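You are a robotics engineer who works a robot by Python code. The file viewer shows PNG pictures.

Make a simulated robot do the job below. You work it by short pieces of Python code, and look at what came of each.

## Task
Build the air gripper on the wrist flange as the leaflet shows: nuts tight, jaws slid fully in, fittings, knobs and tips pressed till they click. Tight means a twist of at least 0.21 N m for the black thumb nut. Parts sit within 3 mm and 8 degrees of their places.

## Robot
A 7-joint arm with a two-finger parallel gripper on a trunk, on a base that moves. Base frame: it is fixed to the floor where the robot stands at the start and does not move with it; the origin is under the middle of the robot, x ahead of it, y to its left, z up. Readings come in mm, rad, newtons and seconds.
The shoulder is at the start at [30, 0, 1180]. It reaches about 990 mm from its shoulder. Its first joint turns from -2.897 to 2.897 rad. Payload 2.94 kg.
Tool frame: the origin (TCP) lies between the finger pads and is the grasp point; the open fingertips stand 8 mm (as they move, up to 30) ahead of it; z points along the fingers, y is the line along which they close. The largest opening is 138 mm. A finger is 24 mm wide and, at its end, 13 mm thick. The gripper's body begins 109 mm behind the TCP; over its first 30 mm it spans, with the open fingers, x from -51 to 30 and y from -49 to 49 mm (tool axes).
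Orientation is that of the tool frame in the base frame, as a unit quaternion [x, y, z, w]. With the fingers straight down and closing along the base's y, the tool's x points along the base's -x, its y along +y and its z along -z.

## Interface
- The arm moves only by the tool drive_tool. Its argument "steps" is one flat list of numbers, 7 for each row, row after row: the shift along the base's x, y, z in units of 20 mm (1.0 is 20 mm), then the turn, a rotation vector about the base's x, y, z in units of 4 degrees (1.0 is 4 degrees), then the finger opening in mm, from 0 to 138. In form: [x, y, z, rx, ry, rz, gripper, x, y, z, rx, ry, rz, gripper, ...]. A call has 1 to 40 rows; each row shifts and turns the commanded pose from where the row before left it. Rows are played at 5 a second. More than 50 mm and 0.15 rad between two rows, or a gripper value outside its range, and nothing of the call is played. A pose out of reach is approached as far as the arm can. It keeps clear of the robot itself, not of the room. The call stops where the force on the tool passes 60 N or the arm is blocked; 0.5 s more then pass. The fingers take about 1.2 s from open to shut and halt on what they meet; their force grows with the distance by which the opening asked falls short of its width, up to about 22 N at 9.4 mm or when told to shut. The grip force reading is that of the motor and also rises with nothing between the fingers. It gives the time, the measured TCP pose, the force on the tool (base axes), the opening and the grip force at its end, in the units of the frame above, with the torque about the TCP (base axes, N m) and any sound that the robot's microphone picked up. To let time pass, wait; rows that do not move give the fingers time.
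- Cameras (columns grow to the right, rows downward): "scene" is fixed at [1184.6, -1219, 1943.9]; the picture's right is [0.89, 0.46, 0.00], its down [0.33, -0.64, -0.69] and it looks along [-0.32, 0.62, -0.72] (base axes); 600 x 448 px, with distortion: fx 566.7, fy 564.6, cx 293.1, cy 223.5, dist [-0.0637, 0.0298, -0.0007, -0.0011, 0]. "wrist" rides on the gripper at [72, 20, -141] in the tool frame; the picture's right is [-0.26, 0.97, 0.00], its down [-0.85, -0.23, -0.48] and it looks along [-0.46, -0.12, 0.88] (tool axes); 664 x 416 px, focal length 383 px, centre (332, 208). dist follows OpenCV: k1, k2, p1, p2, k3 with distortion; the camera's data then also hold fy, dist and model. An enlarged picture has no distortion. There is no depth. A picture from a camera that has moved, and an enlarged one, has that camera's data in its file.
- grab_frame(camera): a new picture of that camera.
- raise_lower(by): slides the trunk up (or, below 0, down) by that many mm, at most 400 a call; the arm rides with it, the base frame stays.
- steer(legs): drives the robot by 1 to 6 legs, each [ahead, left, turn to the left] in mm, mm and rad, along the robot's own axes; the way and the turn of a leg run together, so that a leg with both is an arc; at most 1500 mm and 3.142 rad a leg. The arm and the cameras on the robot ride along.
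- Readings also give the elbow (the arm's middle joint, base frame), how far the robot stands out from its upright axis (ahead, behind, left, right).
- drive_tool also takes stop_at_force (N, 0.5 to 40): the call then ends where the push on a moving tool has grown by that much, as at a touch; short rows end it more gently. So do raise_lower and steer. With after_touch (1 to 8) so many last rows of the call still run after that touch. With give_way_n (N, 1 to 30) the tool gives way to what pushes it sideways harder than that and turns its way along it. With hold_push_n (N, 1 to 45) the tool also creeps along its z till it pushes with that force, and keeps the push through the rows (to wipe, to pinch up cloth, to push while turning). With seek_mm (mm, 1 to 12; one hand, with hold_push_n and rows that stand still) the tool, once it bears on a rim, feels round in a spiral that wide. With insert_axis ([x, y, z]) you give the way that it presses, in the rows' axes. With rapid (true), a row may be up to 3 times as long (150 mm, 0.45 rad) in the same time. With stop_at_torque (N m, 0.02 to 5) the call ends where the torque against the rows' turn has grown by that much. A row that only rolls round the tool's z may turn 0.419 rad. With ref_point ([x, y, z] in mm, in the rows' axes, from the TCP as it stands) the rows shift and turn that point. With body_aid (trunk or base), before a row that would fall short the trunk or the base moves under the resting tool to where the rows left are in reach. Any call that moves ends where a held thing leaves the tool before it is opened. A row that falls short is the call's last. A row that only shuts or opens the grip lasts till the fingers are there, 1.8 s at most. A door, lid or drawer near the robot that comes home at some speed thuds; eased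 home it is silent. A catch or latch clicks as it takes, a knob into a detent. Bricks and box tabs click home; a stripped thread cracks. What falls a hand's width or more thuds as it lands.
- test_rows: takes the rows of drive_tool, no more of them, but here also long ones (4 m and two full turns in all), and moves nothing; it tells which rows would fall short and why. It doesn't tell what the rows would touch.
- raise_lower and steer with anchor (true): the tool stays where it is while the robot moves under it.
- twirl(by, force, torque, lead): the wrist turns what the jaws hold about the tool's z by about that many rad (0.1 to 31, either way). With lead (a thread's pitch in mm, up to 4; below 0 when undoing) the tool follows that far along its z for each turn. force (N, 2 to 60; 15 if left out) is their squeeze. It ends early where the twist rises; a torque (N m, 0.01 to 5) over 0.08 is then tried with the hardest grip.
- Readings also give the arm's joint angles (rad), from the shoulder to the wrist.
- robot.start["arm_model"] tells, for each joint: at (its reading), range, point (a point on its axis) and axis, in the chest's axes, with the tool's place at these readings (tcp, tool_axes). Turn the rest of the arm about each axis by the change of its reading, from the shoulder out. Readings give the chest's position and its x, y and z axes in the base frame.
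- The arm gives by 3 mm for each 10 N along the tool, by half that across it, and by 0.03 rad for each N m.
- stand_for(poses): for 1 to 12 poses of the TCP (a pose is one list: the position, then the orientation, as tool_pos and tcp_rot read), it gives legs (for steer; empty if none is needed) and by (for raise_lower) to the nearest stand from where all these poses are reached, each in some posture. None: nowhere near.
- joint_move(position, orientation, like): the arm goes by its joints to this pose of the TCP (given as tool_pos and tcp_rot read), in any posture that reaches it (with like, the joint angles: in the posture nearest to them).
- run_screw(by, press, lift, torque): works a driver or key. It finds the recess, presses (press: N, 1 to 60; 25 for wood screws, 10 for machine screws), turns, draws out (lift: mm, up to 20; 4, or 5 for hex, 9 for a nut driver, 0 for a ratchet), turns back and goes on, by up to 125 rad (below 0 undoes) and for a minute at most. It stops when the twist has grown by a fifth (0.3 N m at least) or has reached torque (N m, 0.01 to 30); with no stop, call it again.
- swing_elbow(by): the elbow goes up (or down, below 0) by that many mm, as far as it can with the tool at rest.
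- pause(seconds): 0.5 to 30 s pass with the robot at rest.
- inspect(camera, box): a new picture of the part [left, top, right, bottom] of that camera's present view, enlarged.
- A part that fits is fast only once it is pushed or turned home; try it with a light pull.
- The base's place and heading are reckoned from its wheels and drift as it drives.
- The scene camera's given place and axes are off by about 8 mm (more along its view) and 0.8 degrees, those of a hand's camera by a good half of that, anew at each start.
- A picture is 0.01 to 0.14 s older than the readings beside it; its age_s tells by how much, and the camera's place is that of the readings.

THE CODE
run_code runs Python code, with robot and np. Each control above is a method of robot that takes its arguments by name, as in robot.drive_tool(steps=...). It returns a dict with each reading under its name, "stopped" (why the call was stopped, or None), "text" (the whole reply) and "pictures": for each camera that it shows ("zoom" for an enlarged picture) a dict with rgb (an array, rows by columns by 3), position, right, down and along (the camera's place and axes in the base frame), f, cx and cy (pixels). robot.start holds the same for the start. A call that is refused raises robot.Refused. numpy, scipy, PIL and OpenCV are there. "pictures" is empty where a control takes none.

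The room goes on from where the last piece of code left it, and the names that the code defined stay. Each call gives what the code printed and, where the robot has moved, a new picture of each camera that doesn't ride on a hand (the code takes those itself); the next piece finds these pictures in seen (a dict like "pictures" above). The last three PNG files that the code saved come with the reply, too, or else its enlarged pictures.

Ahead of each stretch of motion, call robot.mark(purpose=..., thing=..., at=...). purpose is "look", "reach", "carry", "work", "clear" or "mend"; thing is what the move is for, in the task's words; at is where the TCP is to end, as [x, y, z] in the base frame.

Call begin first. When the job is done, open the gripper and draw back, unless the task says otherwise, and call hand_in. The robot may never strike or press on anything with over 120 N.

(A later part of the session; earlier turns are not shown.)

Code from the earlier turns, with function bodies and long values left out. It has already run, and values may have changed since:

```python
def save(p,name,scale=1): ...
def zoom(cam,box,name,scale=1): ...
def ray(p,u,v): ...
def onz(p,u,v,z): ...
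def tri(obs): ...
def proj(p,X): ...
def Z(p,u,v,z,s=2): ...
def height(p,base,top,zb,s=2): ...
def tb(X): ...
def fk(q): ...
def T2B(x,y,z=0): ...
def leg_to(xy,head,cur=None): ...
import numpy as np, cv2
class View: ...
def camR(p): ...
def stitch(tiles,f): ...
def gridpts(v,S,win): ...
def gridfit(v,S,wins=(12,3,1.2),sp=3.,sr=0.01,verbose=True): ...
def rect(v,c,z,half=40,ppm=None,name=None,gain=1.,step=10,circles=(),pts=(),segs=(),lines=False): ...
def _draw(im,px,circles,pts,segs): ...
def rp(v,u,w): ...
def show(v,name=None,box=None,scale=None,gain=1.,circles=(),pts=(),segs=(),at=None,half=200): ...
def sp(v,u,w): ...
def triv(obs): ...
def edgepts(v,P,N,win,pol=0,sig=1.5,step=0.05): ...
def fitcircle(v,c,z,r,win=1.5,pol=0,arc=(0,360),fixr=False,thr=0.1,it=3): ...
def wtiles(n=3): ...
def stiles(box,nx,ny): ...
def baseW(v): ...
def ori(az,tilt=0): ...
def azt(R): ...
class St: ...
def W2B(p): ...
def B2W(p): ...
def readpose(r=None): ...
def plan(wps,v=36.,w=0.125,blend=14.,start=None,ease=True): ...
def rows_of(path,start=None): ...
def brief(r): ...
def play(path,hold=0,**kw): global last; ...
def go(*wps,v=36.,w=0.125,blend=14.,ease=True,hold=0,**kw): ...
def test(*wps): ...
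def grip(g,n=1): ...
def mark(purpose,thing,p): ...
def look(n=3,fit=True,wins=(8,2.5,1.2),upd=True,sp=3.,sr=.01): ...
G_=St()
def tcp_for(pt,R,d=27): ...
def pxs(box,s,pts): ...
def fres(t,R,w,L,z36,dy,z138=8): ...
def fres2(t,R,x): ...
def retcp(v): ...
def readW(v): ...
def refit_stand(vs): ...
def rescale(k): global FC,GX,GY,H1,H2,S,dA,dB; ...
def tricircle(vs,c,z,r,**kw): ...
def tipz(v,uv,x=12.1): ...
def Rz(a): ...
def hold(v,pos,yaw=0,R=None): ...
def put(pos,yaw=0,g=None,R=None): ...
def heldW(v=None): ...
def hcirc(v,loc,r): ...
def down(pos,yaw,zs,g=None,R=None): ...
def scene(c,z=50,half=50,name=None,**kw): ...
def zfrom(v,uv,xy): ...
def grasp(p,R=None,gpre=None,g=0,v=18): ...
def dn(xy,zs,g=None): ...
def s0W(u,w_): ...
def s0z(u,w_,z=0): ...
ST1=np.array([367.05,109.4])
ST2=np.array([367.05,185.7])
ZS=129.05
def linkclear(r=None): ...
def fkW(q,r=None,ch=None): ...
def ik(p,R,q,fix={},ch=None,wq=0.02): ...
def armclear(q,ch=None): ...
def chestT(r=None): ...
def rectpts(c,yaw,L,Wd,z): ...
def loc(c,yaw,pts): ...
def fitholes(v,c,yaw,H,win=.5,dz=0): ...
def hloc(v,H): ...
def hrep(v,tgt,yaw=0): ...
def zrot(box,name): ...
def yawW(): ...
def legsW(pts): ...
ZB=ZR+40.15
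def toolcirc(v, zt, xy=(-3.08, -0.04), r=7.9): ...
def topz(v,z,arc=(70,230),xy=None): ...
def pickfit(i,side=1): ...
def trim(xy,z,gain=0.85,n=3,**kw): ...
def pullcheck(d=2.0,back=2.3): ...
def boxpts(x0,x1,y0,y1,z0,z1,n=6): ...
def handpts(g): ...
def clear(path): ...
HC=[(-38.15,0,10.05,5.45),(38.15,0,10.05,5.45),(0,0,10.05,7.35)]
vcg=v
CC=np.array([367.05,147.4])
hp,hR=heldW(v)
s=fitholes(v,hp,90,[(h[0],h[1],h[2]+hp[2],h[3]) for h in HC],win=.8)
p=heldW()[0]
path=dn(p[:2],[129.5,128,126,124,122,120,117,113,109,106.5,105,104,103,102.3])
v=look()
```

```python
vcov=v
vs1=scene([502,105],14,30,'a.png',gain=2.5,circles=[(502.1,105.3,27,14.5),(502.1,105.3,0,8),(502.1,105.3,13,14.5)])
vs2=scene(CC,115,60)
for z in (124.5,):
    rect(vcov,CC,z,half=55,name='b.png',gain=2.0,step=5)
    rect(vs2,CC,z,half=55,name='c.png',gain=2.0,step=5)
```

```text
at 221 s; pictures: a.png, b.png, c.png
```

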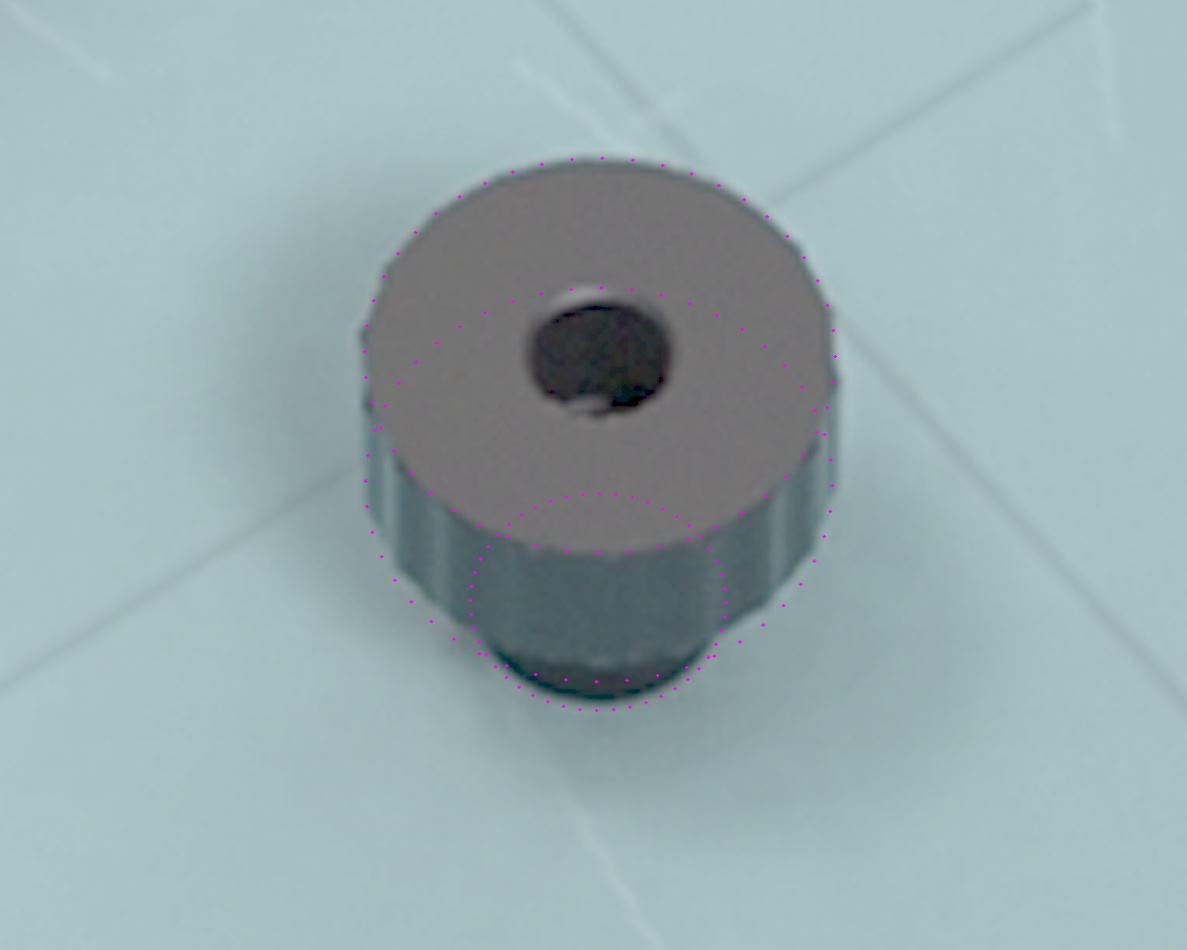

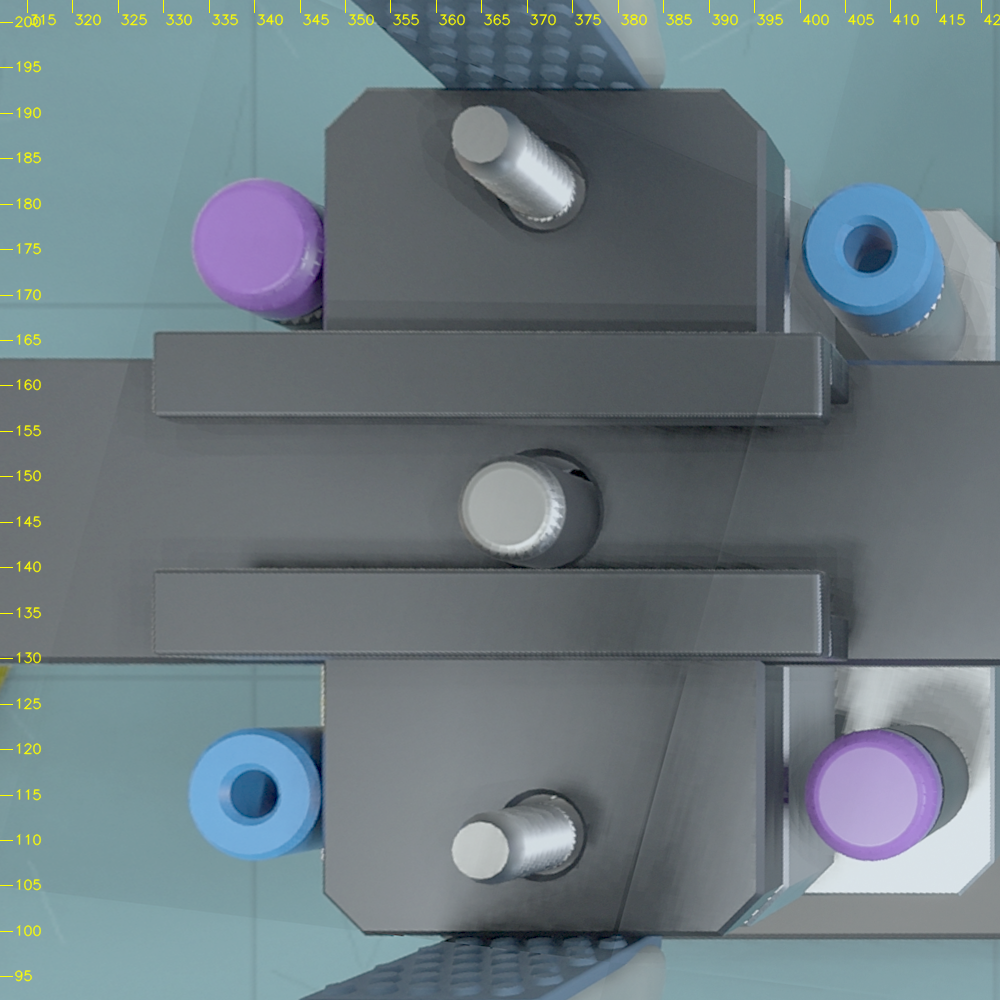

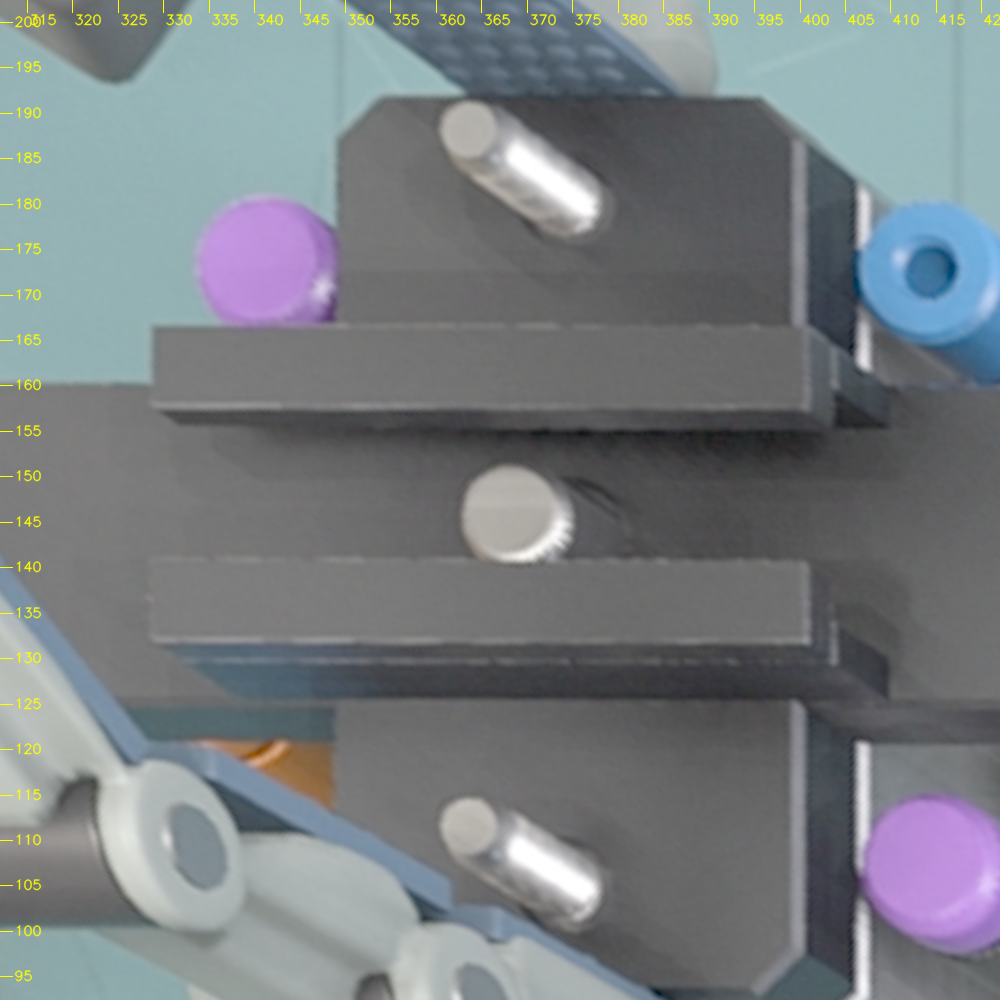

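```python
NB=np.array([502.1,105.3])
p0=G_.p.copy();R=G_.Rt.copy()
mark('clear','cover',p0+[0,0,45])
r=play([(p0,R,110)])
path=plan([(p0+[0,0,50],R,110),(np.array([500,112,175.]),ori(360),60),(np.array([*NB,130]),ori(360),42),(np.array([*NB,70]),ori(360),42)],blend=30)
print(robot.test_rows(steps=rows_of(path))['text'] if 0 else '')
test((p0+[0,0,50],R),(np.array([500,112,175.]),ori(360)),(np.array([*NB,47]),ori(360)))
mark('reach','thumb nut',path[-1][0])
r=play(path,hold=1)
v=look();vn=v
X=tricircle([vn,vs1],NB,27,4.8,win=.8)
print(fitcircle(vn,NB,27,14.3,win=1))
show(v,'a.png',at=[*NB,27],half=300,gain=2.5,circles=[(*X,4.8),(*X,14.5)])
```

```text
t 221.2 read [365.3 148.  131.2] [359.86  -0.11  -0.61] F [0.5 0.4 0. ] M [-0.05 -0.    0.01] open 109.4 gf 0.1 q [0.168, 0.243, 0.471, 2.356, -0.209, 0.571, -1.1] elb [457. -52. 678.] stop: None {'mean force': [0.1, -0.21, -0.71], "joints allow a turn about the tool's z of": [5.411, -2.793]}

every row is in reach
t 224.2 read [501.8 106.9  70.9] [ 0.11 -0.    0.  ] F [ 0.  -0.1 -0.3] M [-0.01 -0.02 -0.03] open 42.0 gf 0.0 q [0.377, 0.328, 0.216, 2.524, -0.232, 0.304, -1.522] elb [500. -31. 666.] stop: None {"joints allow a turn about the tool's z of": [5.934, -2.443]}
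grid n=244/260 lines x[-4, -3, -2, -1, 0] y[-1, 0, 1, 2] rms 0.05 shift [-0.67 -1.05 -0.87] rot(mrad) [-1.1  0.2  0.3] sd [0.05 0.06 0.07]
vision tcp [502.87 106.21  69.52] [0.11 0.02 0.1 ]  minus est [ 0.77  0.91 -0.48] [-1.8  0.4  1.9]
[501.7  105.55  25.92] [0.12, 0.12] [(np.float64(4.89), 117), (np.float64(4.3), 98)]
(array([502.0822963 , 105.35887369,  27.        ,  14.56637474]), 92, 120)
at 224 s; pictures: scene, a.png
```

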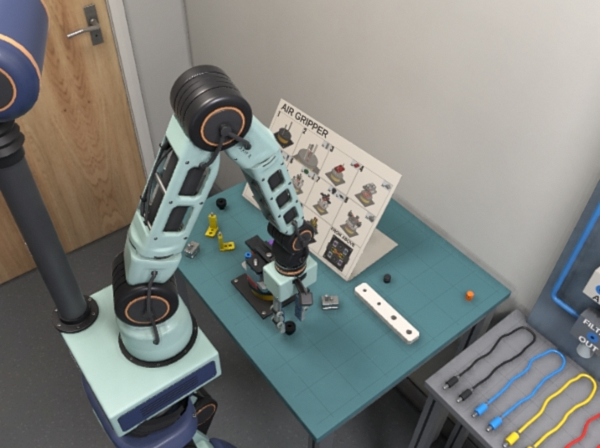

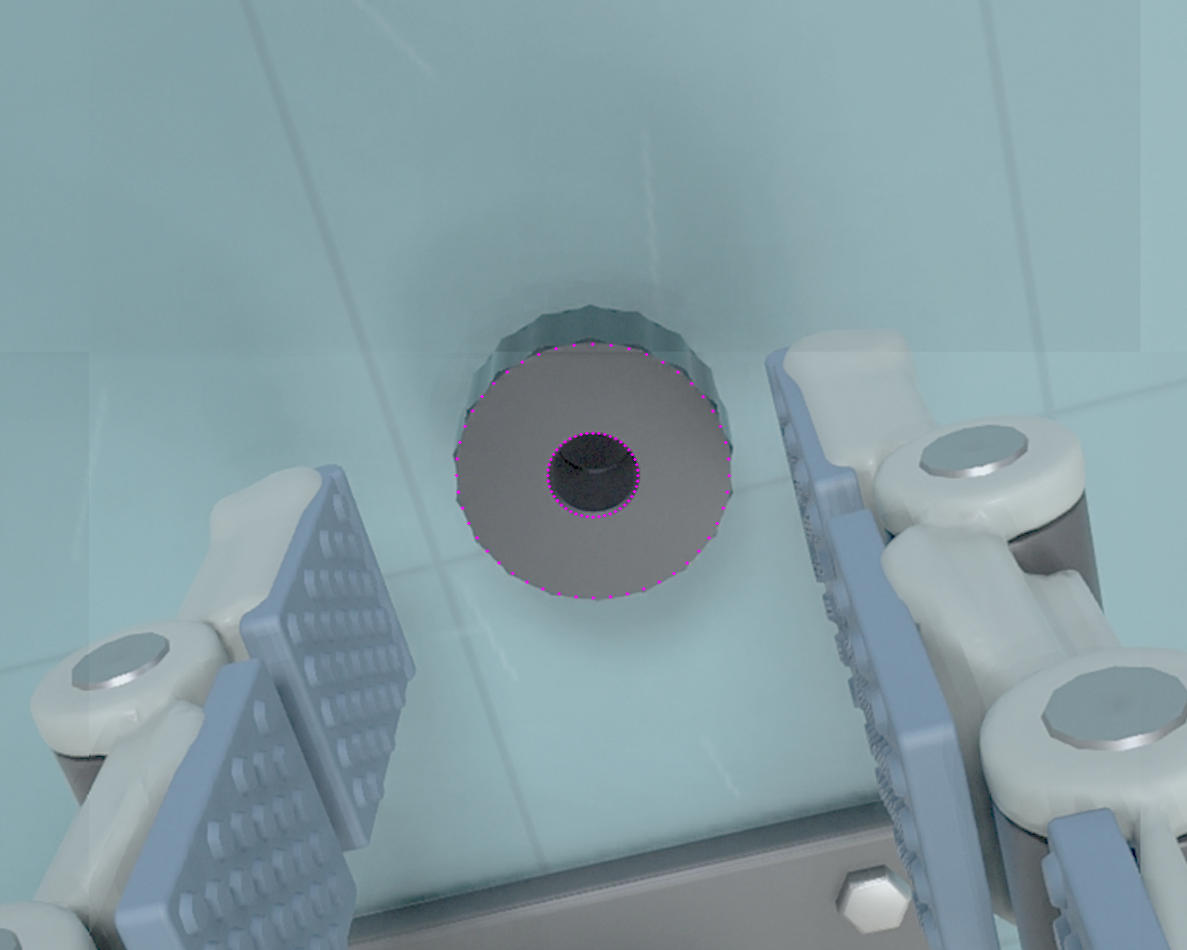

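```python
X=tricircle([vn,vs1],NB,27,14.5,win=.8)
mark('reach','thumb nut',[*X[:2],47])
r=grasp(np.array([X[0],X[1],47.3]),gpre=40)
v=look();vng=v
o=fitcircle(v,X,X[2],4.87,win=.8);print(o)
o2=fitcircle(v,X,X[2],14.5,win=.8);print(o2)
show(v,'a.png',at=X,half=300,gain=2.5,circles=[o[0],o2[0]])
```

```text
[501.91 105.41  26.57] [0.0, 0.0] [(np.float64(14.61), 93), (np.float64(14.51), 96)]
t 226.0 read [501.6 105.5  45.9] [0.11 0.11 0.02] F [0.5 0.4 0. ] M [ 0.   -0.01  0.02] open 29.7 gf 21.9 q [0.321, 0.405, 0.157, 2.529, -0.279, 0.222, -1.475] elb [502.  -6. 654.] stop: None {'mean force': [0.1, -0.08, -0.08], "joints allow a turn about the tool's z of": [5.934, -2.443]}
grid n=229/239 lines x[-3, -2, -1, 0] y[-1, 0, 1, 2] rms 0.06 shift [-0.24 -1.25 -0.92] rot(mrad) [-1.  -1.3 -0.2] sd [0.07 0.06 0.06]
vision tcp [502.14 103.63  46.52] [0.08 0.01 0.17]  minus est [ 0.23 -1.78 -0.78] [-1.2 -0.3 -0.5]
(array([502.08553771, 104.0323593 ,  26.56621362,   4.60982959]), 91, 120)
(array([502.138238  , 104.77534707,  26.56621362,  14.70816718]), 56, 120)
at 226 s; pictures: scene, a.png
```

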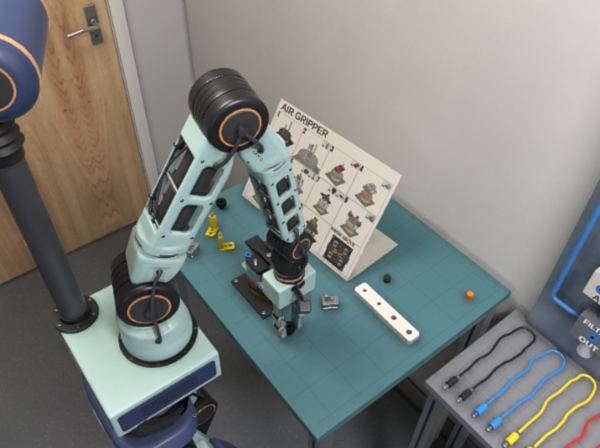

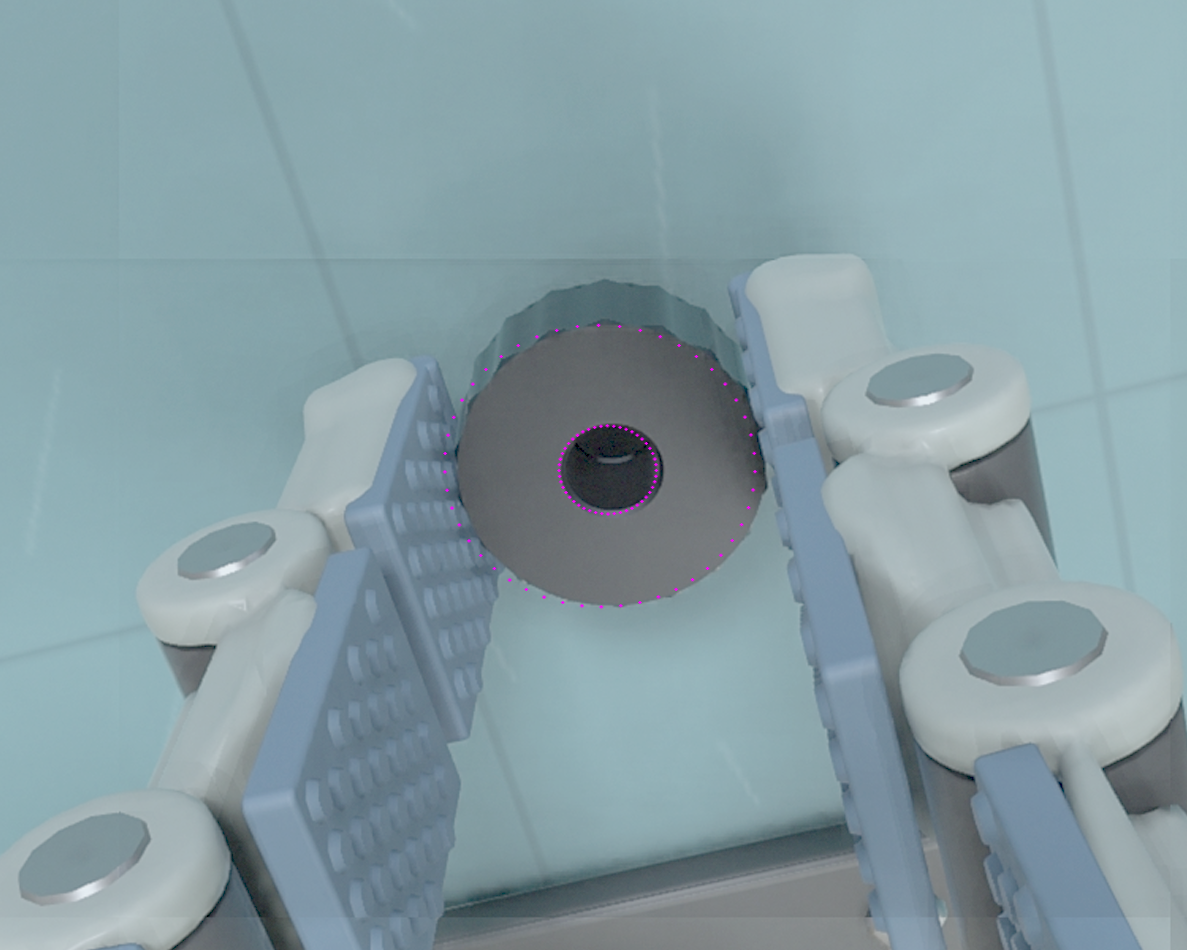

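```python
o=fitcircle(vng,[502.1,103.7],26.57,4.87,win=.5);print(o)
o2=fitcircle(vng,[502.1,103.7],26.57,14.55,win=.6);print(o2)
NH=26.57
hold(vng,[o[0][0],o[0][1],0],0)
path=plan([put([502,104,105],0,0),put([450,107,146],0,0),put([*ST1[:2],150],0,0),put([*ST1[:2],134],0,0)],blend=30)
mark('carry','thumb nut',path[-1][0])
r=play(path,hold=2)
v=look();hrep(v,[*ST1[:2],134],0)
HN=[(0,0,NH,4.87),(0,0,NH,14.55)]
show(v,'a.png',at=[*ST1[:2],140],half=300,gain=2.2,circles=hloc(v,HN)+[(*ST1[:2],ZS,3.8),(*ST2[:2],ZS,3.8)])
```

```text
(array([501.84997173, 103.63230248,  26.57      ,   4.89044963]), 115, 120)
(array([501.99205433, 103.74288938,  26.57      ,  14.68981005]), 88, 120)
held at [-0.29 -0.15 46.52]
t 228.7 read [364.5 111.5 182.3] [ 0.11 -0.11 -0.02] F [-0.5 -0.2 -0.5] M [-0.01 -0.01  0.  ] open 29.7 gf 21.4 q [0.262, 0.014, 0.571, 2.41, -0.014, 0.719, -1.253] elb [ 447. -131.  696.] stop: None {'mean force': [-0.1, -0.03, -0.63], "joints allow a turn about the tool's z of": [4.189, -1.745]}
grid n=364/371 lines x[-7, -6, -5, -4, -3, -2, -1] y[-1, 0, 1, 2] rms 0.07 shift [-0.16 -0.85  0.49] rot(mrad) [0.1 1.3 0.8] sd [0.04 0.09 0.05]
vision tcp [365.88 110.58 182.8 ] [ 0.08 -0.05  0.04]  minus est [-1.46  1.18  2.28] [ 2.2 -1.1  0.1]
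held - target [-1.41  1.29  2.28] rot deg [ 0.13 -0.06  0.01]
at 229 s; pictures: scene, a.png
```

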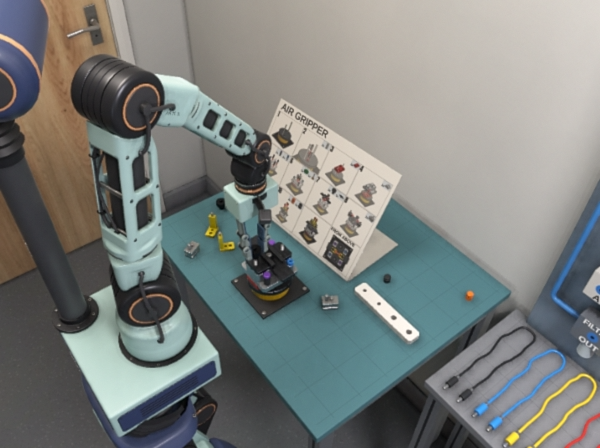

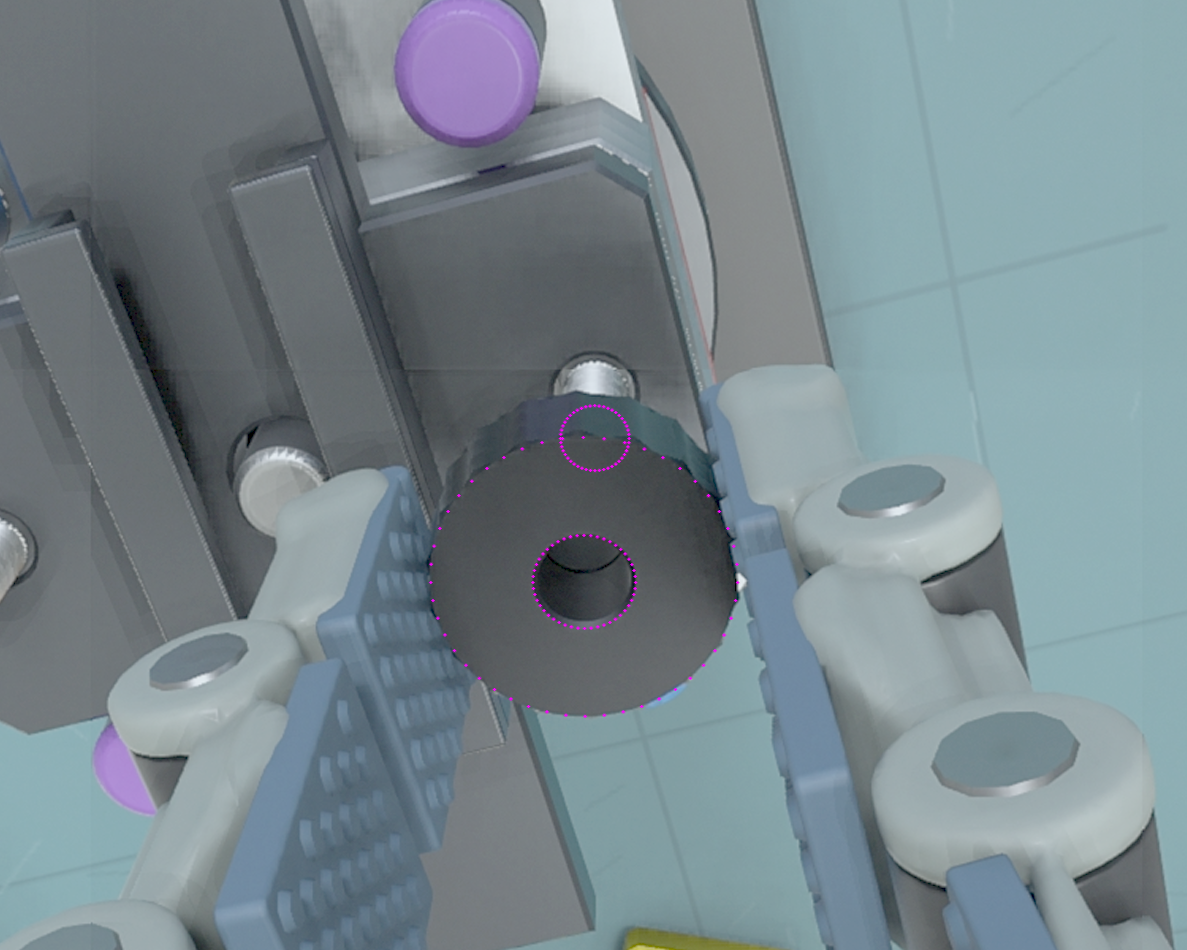

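```python
mark('carry','thumb nut',put([*ST1[:2],122],0,0)[0])
r=trim(ST1[:2],130.8,gain=.85)
v=look();hrep(v,[*ST1[:2],130.8],0)
scene(ST1[:2],135,40,'a.png',gain=1.6)
```

```text
t 229.6 read [368.6 109.9 175.7] [ 0.11 -0.11 -0.02] F [ 0.7  0.1 -0.4] M [ 0.01  0.01 -0.02] open 29.7 gf 21.2 q [0.262, 0.026, 0.569, 2.423, -0.024, 0.695, -1.248] elb [ 447. -128.  696.] stop: None {"joints allow a turn about the tool's z of": [4.189, -1.745]}
grid n=368/382 lines x[-7, -6, -5, -4, -3, -2, -1] y[-1, 0, 1, 2] rms 0.05 shift [ 0.47 -1.59 -0.38] rot(mrad) [-2.6 -1.1  1.1] sd [0.04 0.08 0.05]
vision tcp [368.09 109.04 176.16] [ 0.13 -0.08  0.13]  minus est [ 1.01 -0.44 -1.16] [-1.5 -0.5  0.8]
held - target [ 0.82 -0.32 -1.16] rot deg [ 0.04 -0.09  0.05]
at 230 s; pictures: scene, a.png
```

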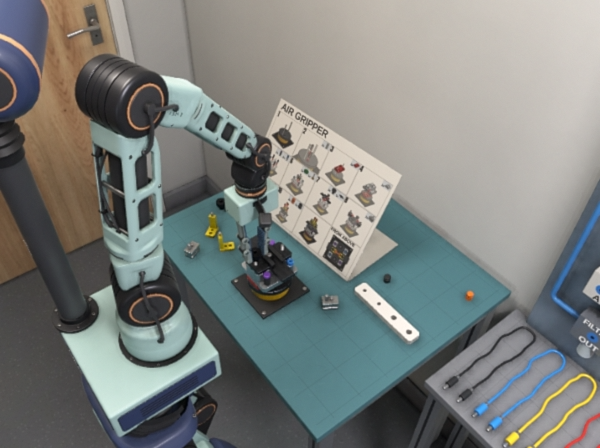

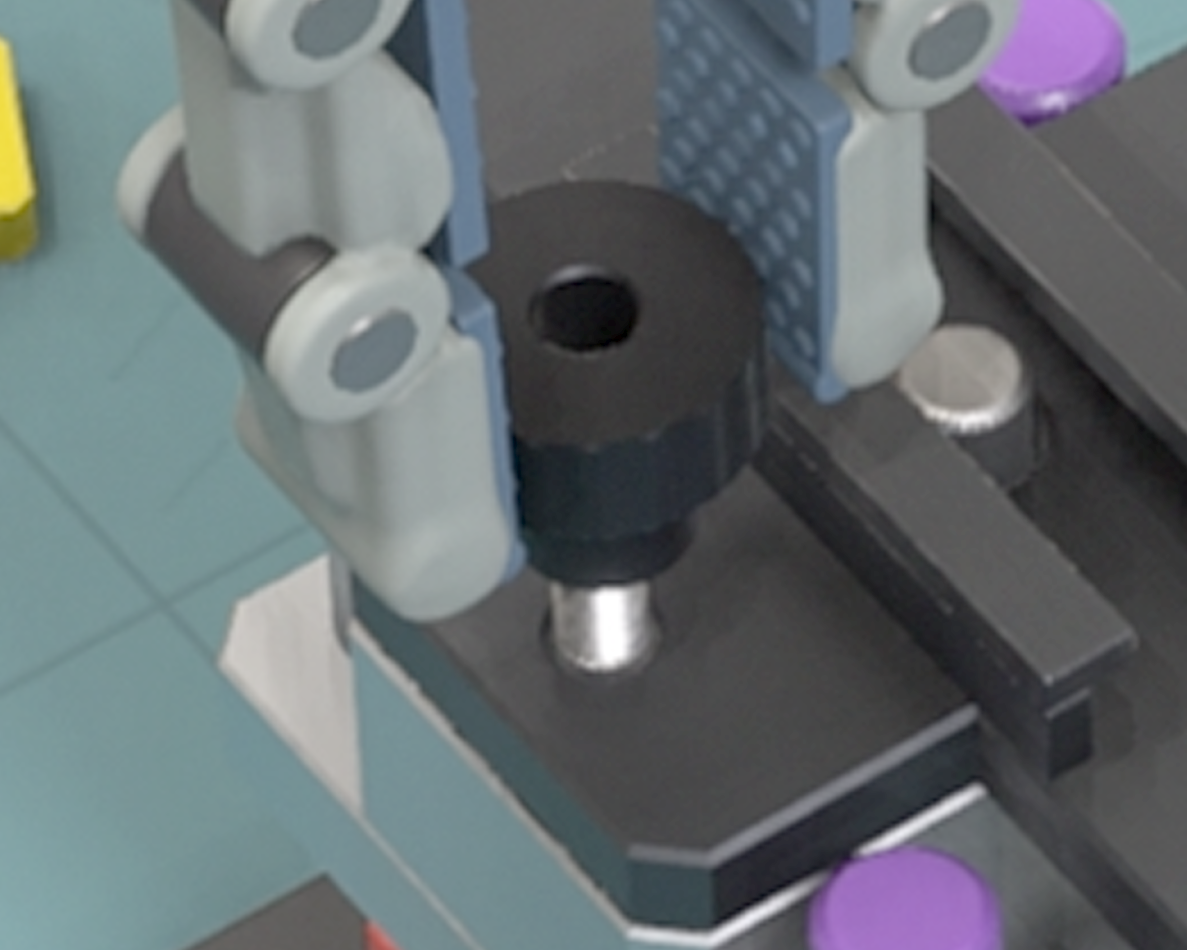

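```python
p=heldW()[0];t=p[:2]+(ST1[:2]-p[:2])*.6
path=dn(t,[129.2,128.3,127.3,126,124.5,123,121.5,120,118.5,117,115.5,114.5])
r=play(path,hold=1,stop_at_force=5)
v=look();hrep(v,[*ST1[:2],114.3],0)
show(v,'b.png',at=[*ST1[:2],140],half=300,gain=2.2,circles=hloc(v,HN))
scene(ST1[:2],135,40,'a.png',gain=1.6,circles=hloc(v,HN))
```

```text
t 232.1 read [366.5 109.9 166.4] [ 0.11 -0.11 -0.02] F [ 0.2  0.8 -0.2] M [-0.04 -0.01  0.01] open 29.7 gf 21.7 q [0.253, 0.058, 0.569, 2.433, -0.054, 0.661, -1.216] elb [ 448. -117.  693.] stop: stopped in row 10: the force on the tool changed by as much as was asked; the commanded pose now lies on the row's line, as far along as the tool got {"joints allow a turn about the tool's z of": [4.189, -1.745], 'stopped in row 10': "the force on the tool changed by as much as was asked; the commanded pose now lies on the row's line, as far along as the tool got"}
grid n=350/374 lines x[-7, -6, -5, -4, -3, -2, -1] y[-1, 0, 1, 2] rms 0.06 shift [-0.05 -1.68 -0.04] rot(mrad) [-1.2 -0.2  0.2] sd [0.04 0.08 0.05]
vision tcp [367.11 109.32 166.11] [ 0.12 -0.08  0.12]  minus est [ 0.6  -0.56 -0.28] [-2.5  0.6  0.3]
held - target [-0.17 -0.03  5.28] rot deg [ 0.05 -0.09  0.04]
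at 232 s; pictures: scene, b.png, a.png
```

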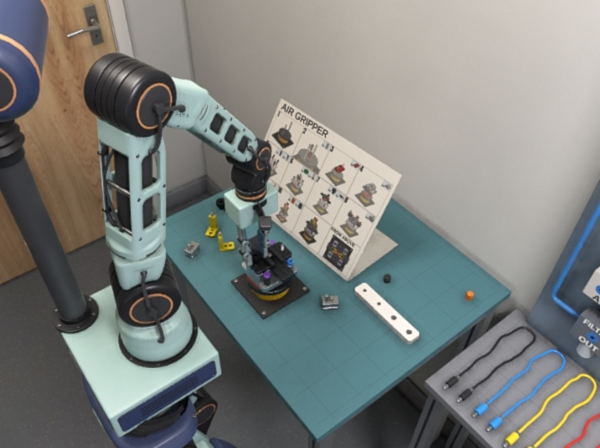

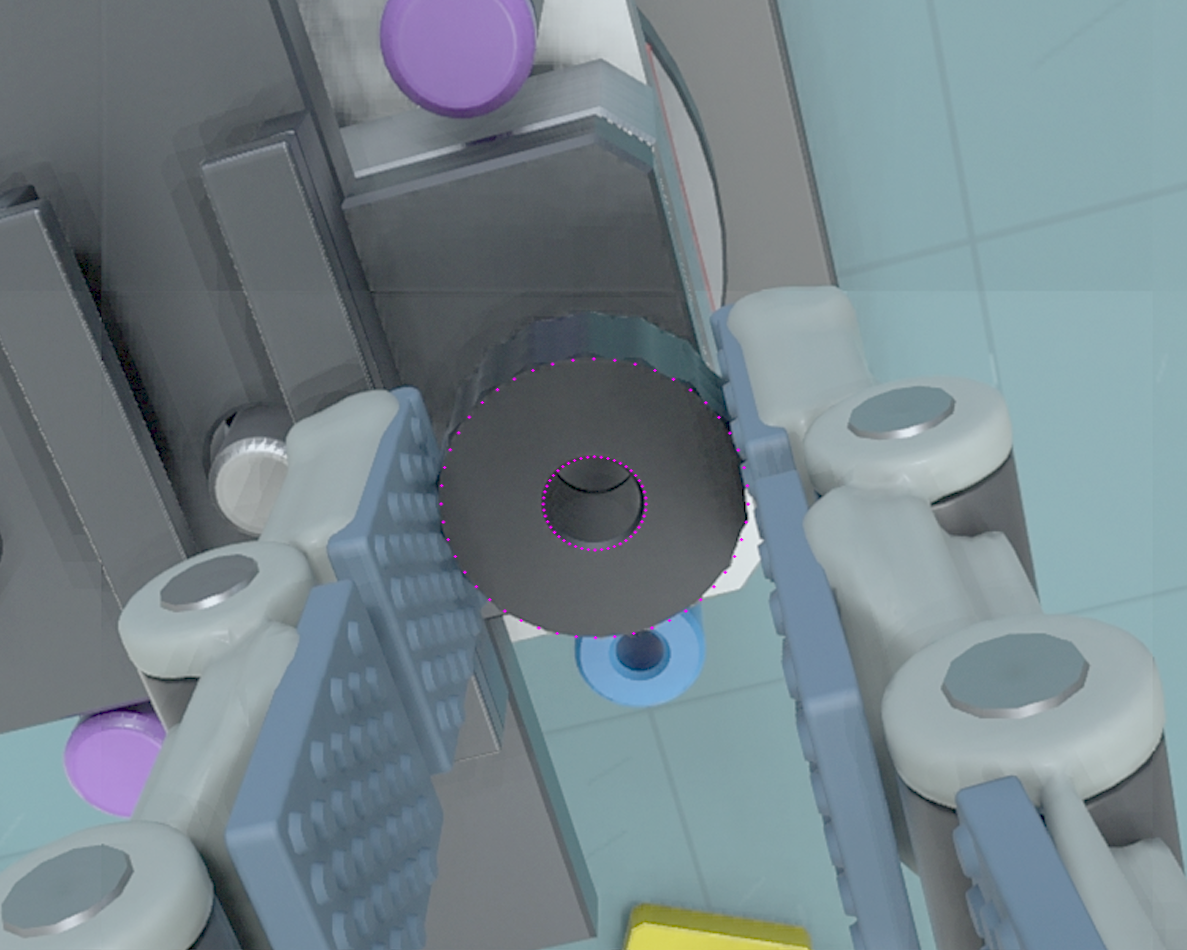

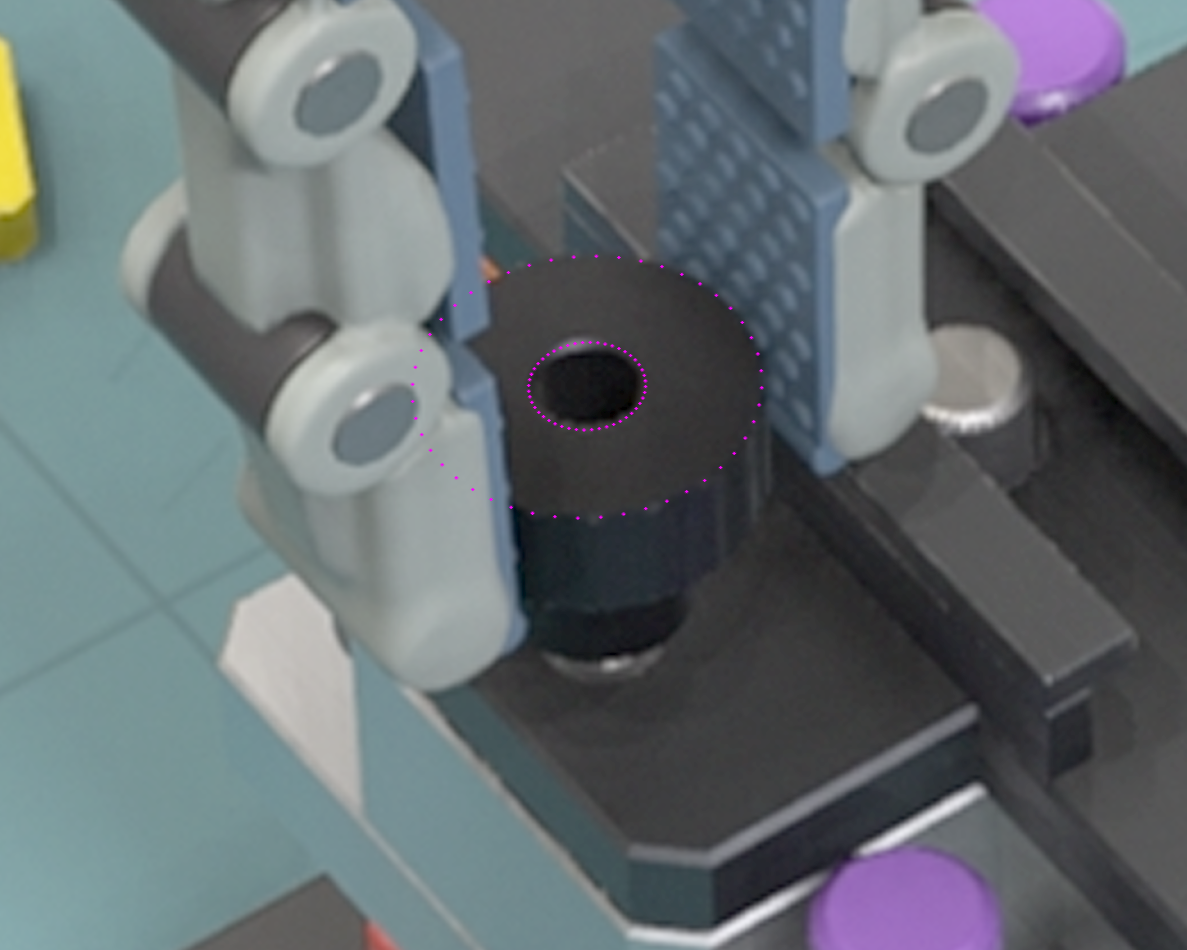

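```python
mark('work','thumb nut',G_.p-[0,0,5.3])
last=r=robot.twirl(by=2*np.pi,torque=0.28,lead=1.25)
print(r['text'])
G_.p,G_.Rt=readpose();G_.g=r['opening']
v=look()
vs=scene(ST1[:2],135,40,'a.png',gain=1.6,circles=[(*ST1[:2],114.3+5.28+NH,14.55)])
o=fitcircle(v,ST1,144.5,4.87,win=.9);print(o)
print(zfrom(v,v.proj(o[0][:3]),ST1))
show(v,'b.png',at=[*ST1[:2],140],half=300,gain=2.2,circles=[o[0]])
```

```text
time_s: 249.5
tool_pos: [716.0, -493.5, 1012.1]
tcp_rot: [0.201, 0.98, -0.002, 0.001]
wrist_force: [0.2, 0.1, -0.6]
mean force: [0.04, 0.07, 0.02]
moment: [-0.04, 0.01, 0.03]
opening: 44.7
gripper_force: 0.2
joint angles: [-0.028, 0.059, 0.281, 2.431, -0.031, 0.658, 1.902]
elbow: [696.2, -735.5, 1539.5]
trunk travel left (down, up): [-403.0, 50.0]
robot x, y, heading: [673.7, -812.1, 1.164]
stands out: [362.0, 283.0, 283.0, 283.0]
chest position: [673.5, -813.0, 1183.1]
chest axes: [[0.3949, 0.9187, 0.0], [-0.9187, 0.3949, 0.0], [0.0, 0.0, 1.0]]
fingers rolled: 6.283
strokes: 3
grid n=580/588 lines x[-3, -2, -1, 0, 1, 2] y[-1, 0, 2, 3] rms 0.06 shift [ 0.63 -2.07 -0.89] rot(mrad) [ 2.1  0.5 -0.4] sd [0.03 0.05 0.04]
vision tcp [366.59 109.59 164.47] [180.12   0.21  -0.  ]  minus est [-0.06 -0.46 -0.22] [ 3.5 -1.   0.2]
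(array([367.43902692, 109.30479548, 144.5       ,   4.86130473]), 120, 120)
[367.05571406 109.41915287 145.33502053]
at 250 s; pictures: scene, a.png, b.png
```

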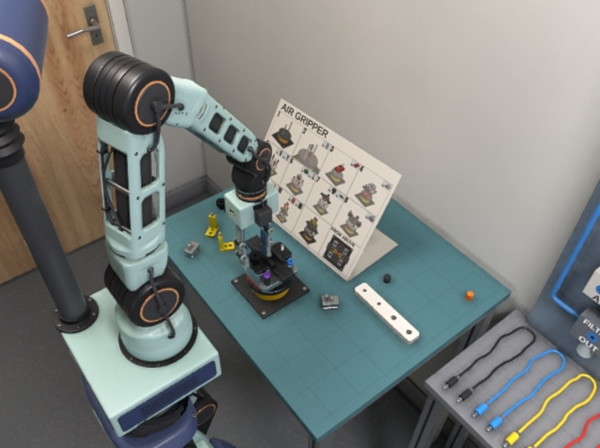

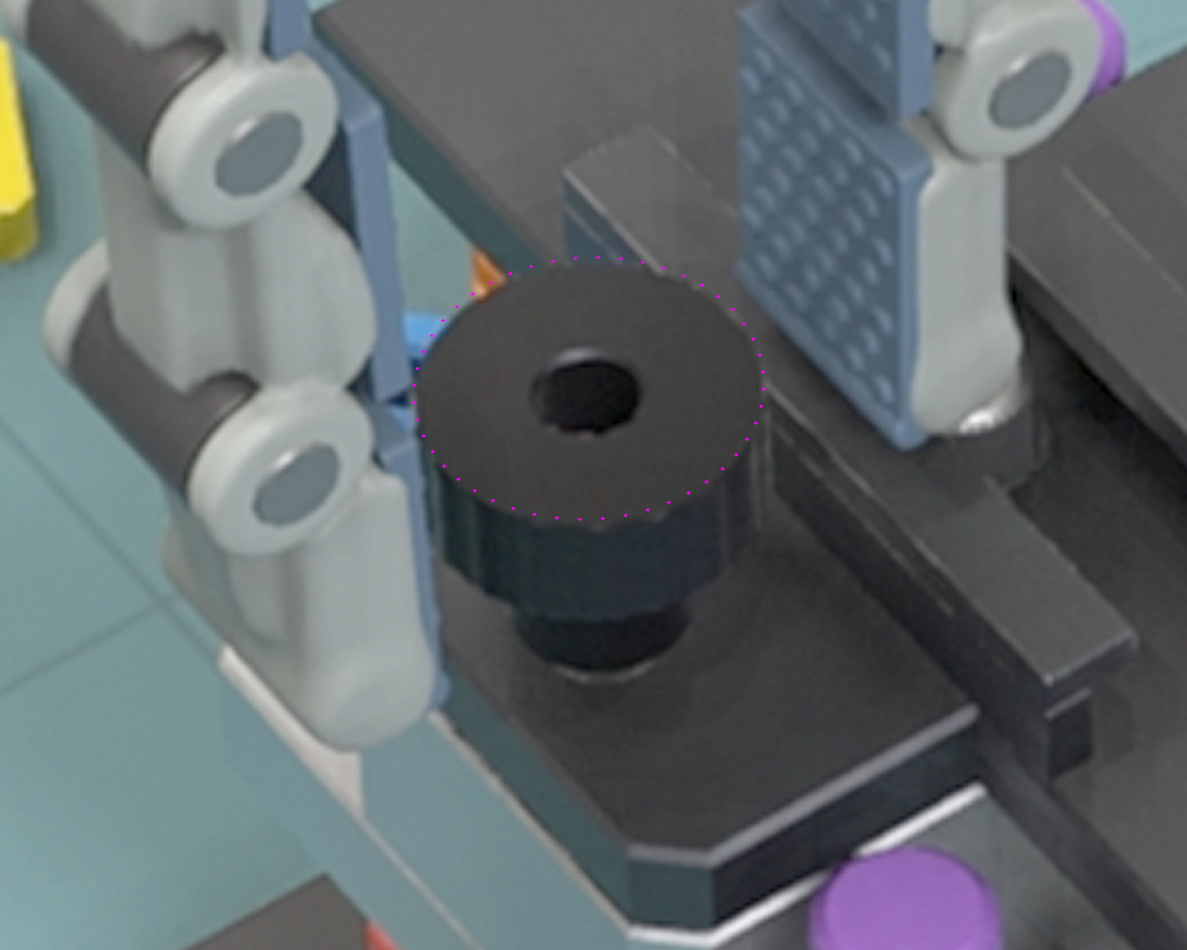

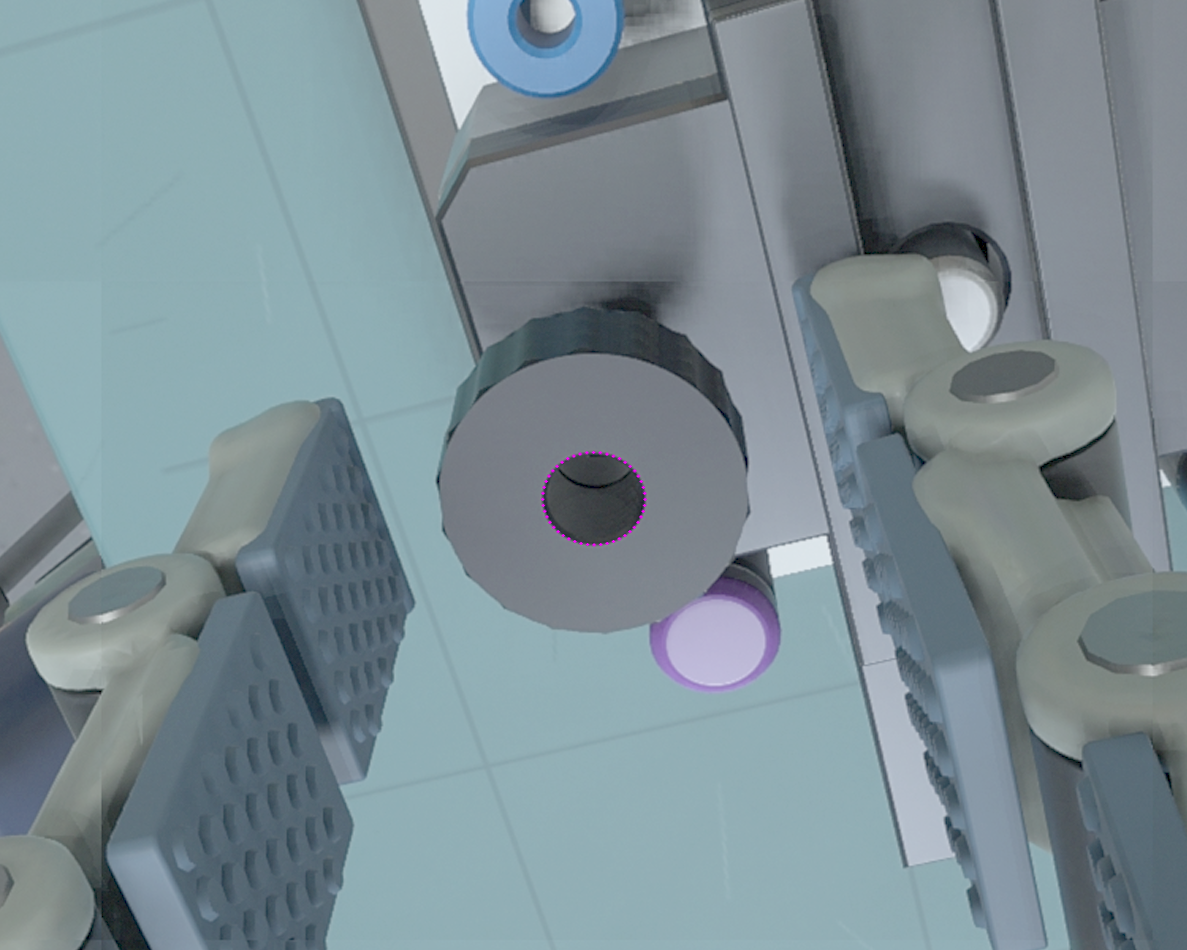

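```python
mark('work','thumb nut',G_.p-[0,0,4])
last=r=robot.twirl(by=26,torque=0.28,lead=1.0)
print(r['text'])
G_.p,G_.Rt=readpose();G_.g=r['opening']
v=look()
vs=scene(ST1[:2],135,40,'a.png',gain=1.6,circles=[(*ST1[:2],114.3+NH,14.55)])
o=fitcircle(v,ST1,141,4.87,win=.9);print(o)
print(zfrom(v,v.proj(o[0][:3]),ST1))
show(v,'b.png',at=[*ST1[:2],140],half=300,gain=2.2,circles=[o[0]])
```

```text
time_s: 320.4
tool_pos: [715.7, -494.3, 1007.7]
tcp_rot: [-0.006, 1.0, -0.006, 0.006]
wrist_force: [-0.5, 0.0, 0.4]
mean force: [-0.27, -0.35, 0.29]
moment: [0.03, -0.02, 0.01]
opening: 44.3
gripper_force: 0.0
joint angles: [-0.213, 0.073, 0.101, 2.428, -0.033, 0.653, 1.496]
elbow: [691.4, -724.3, 1541.9]
trunk travel left (down, up): [-403.0, 50.0]
robot x, y, heading: [673.7, -812.1, 1.164]
stands out: [367.0, 283.0, 283.0, 283.0]
chest position: [673.5, -813.0, 1183.1]
chest axes: [[0.3949, 0.9187, 0.0001], [-0.9187, 0.3949, 0.0], [0.0, -0.0001, 1.0]]
fingers rolled: 18.675
strokes: 8
stopped: the twist at the wrist rose to the torque asked for
grid n=665/671 lines x[-3, -2, -1, 0, 1, 2] y[-1, 0, 1, 2, 3, 4, 5] rms 0.05 shift [ 0.8  -0.32 -0.2 ] rot(mrad) [ 0.6 -0.4  1.3] sd [0.03 0.03 0.04]
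vision tcp [366.45 109.63 160.03] [203.94   0.65  -0.59]  minus est [-0.24  0.43 -0.26] [ 1.4  1.2 -0.4]
(array([367.33529026, 109.4531234 , 141.        ,   4.8541159 ]), 115, 120)
[367.04763319 109.4215923  141.58678593]
at 320 s; pictures: scene, a.png, b.png
```

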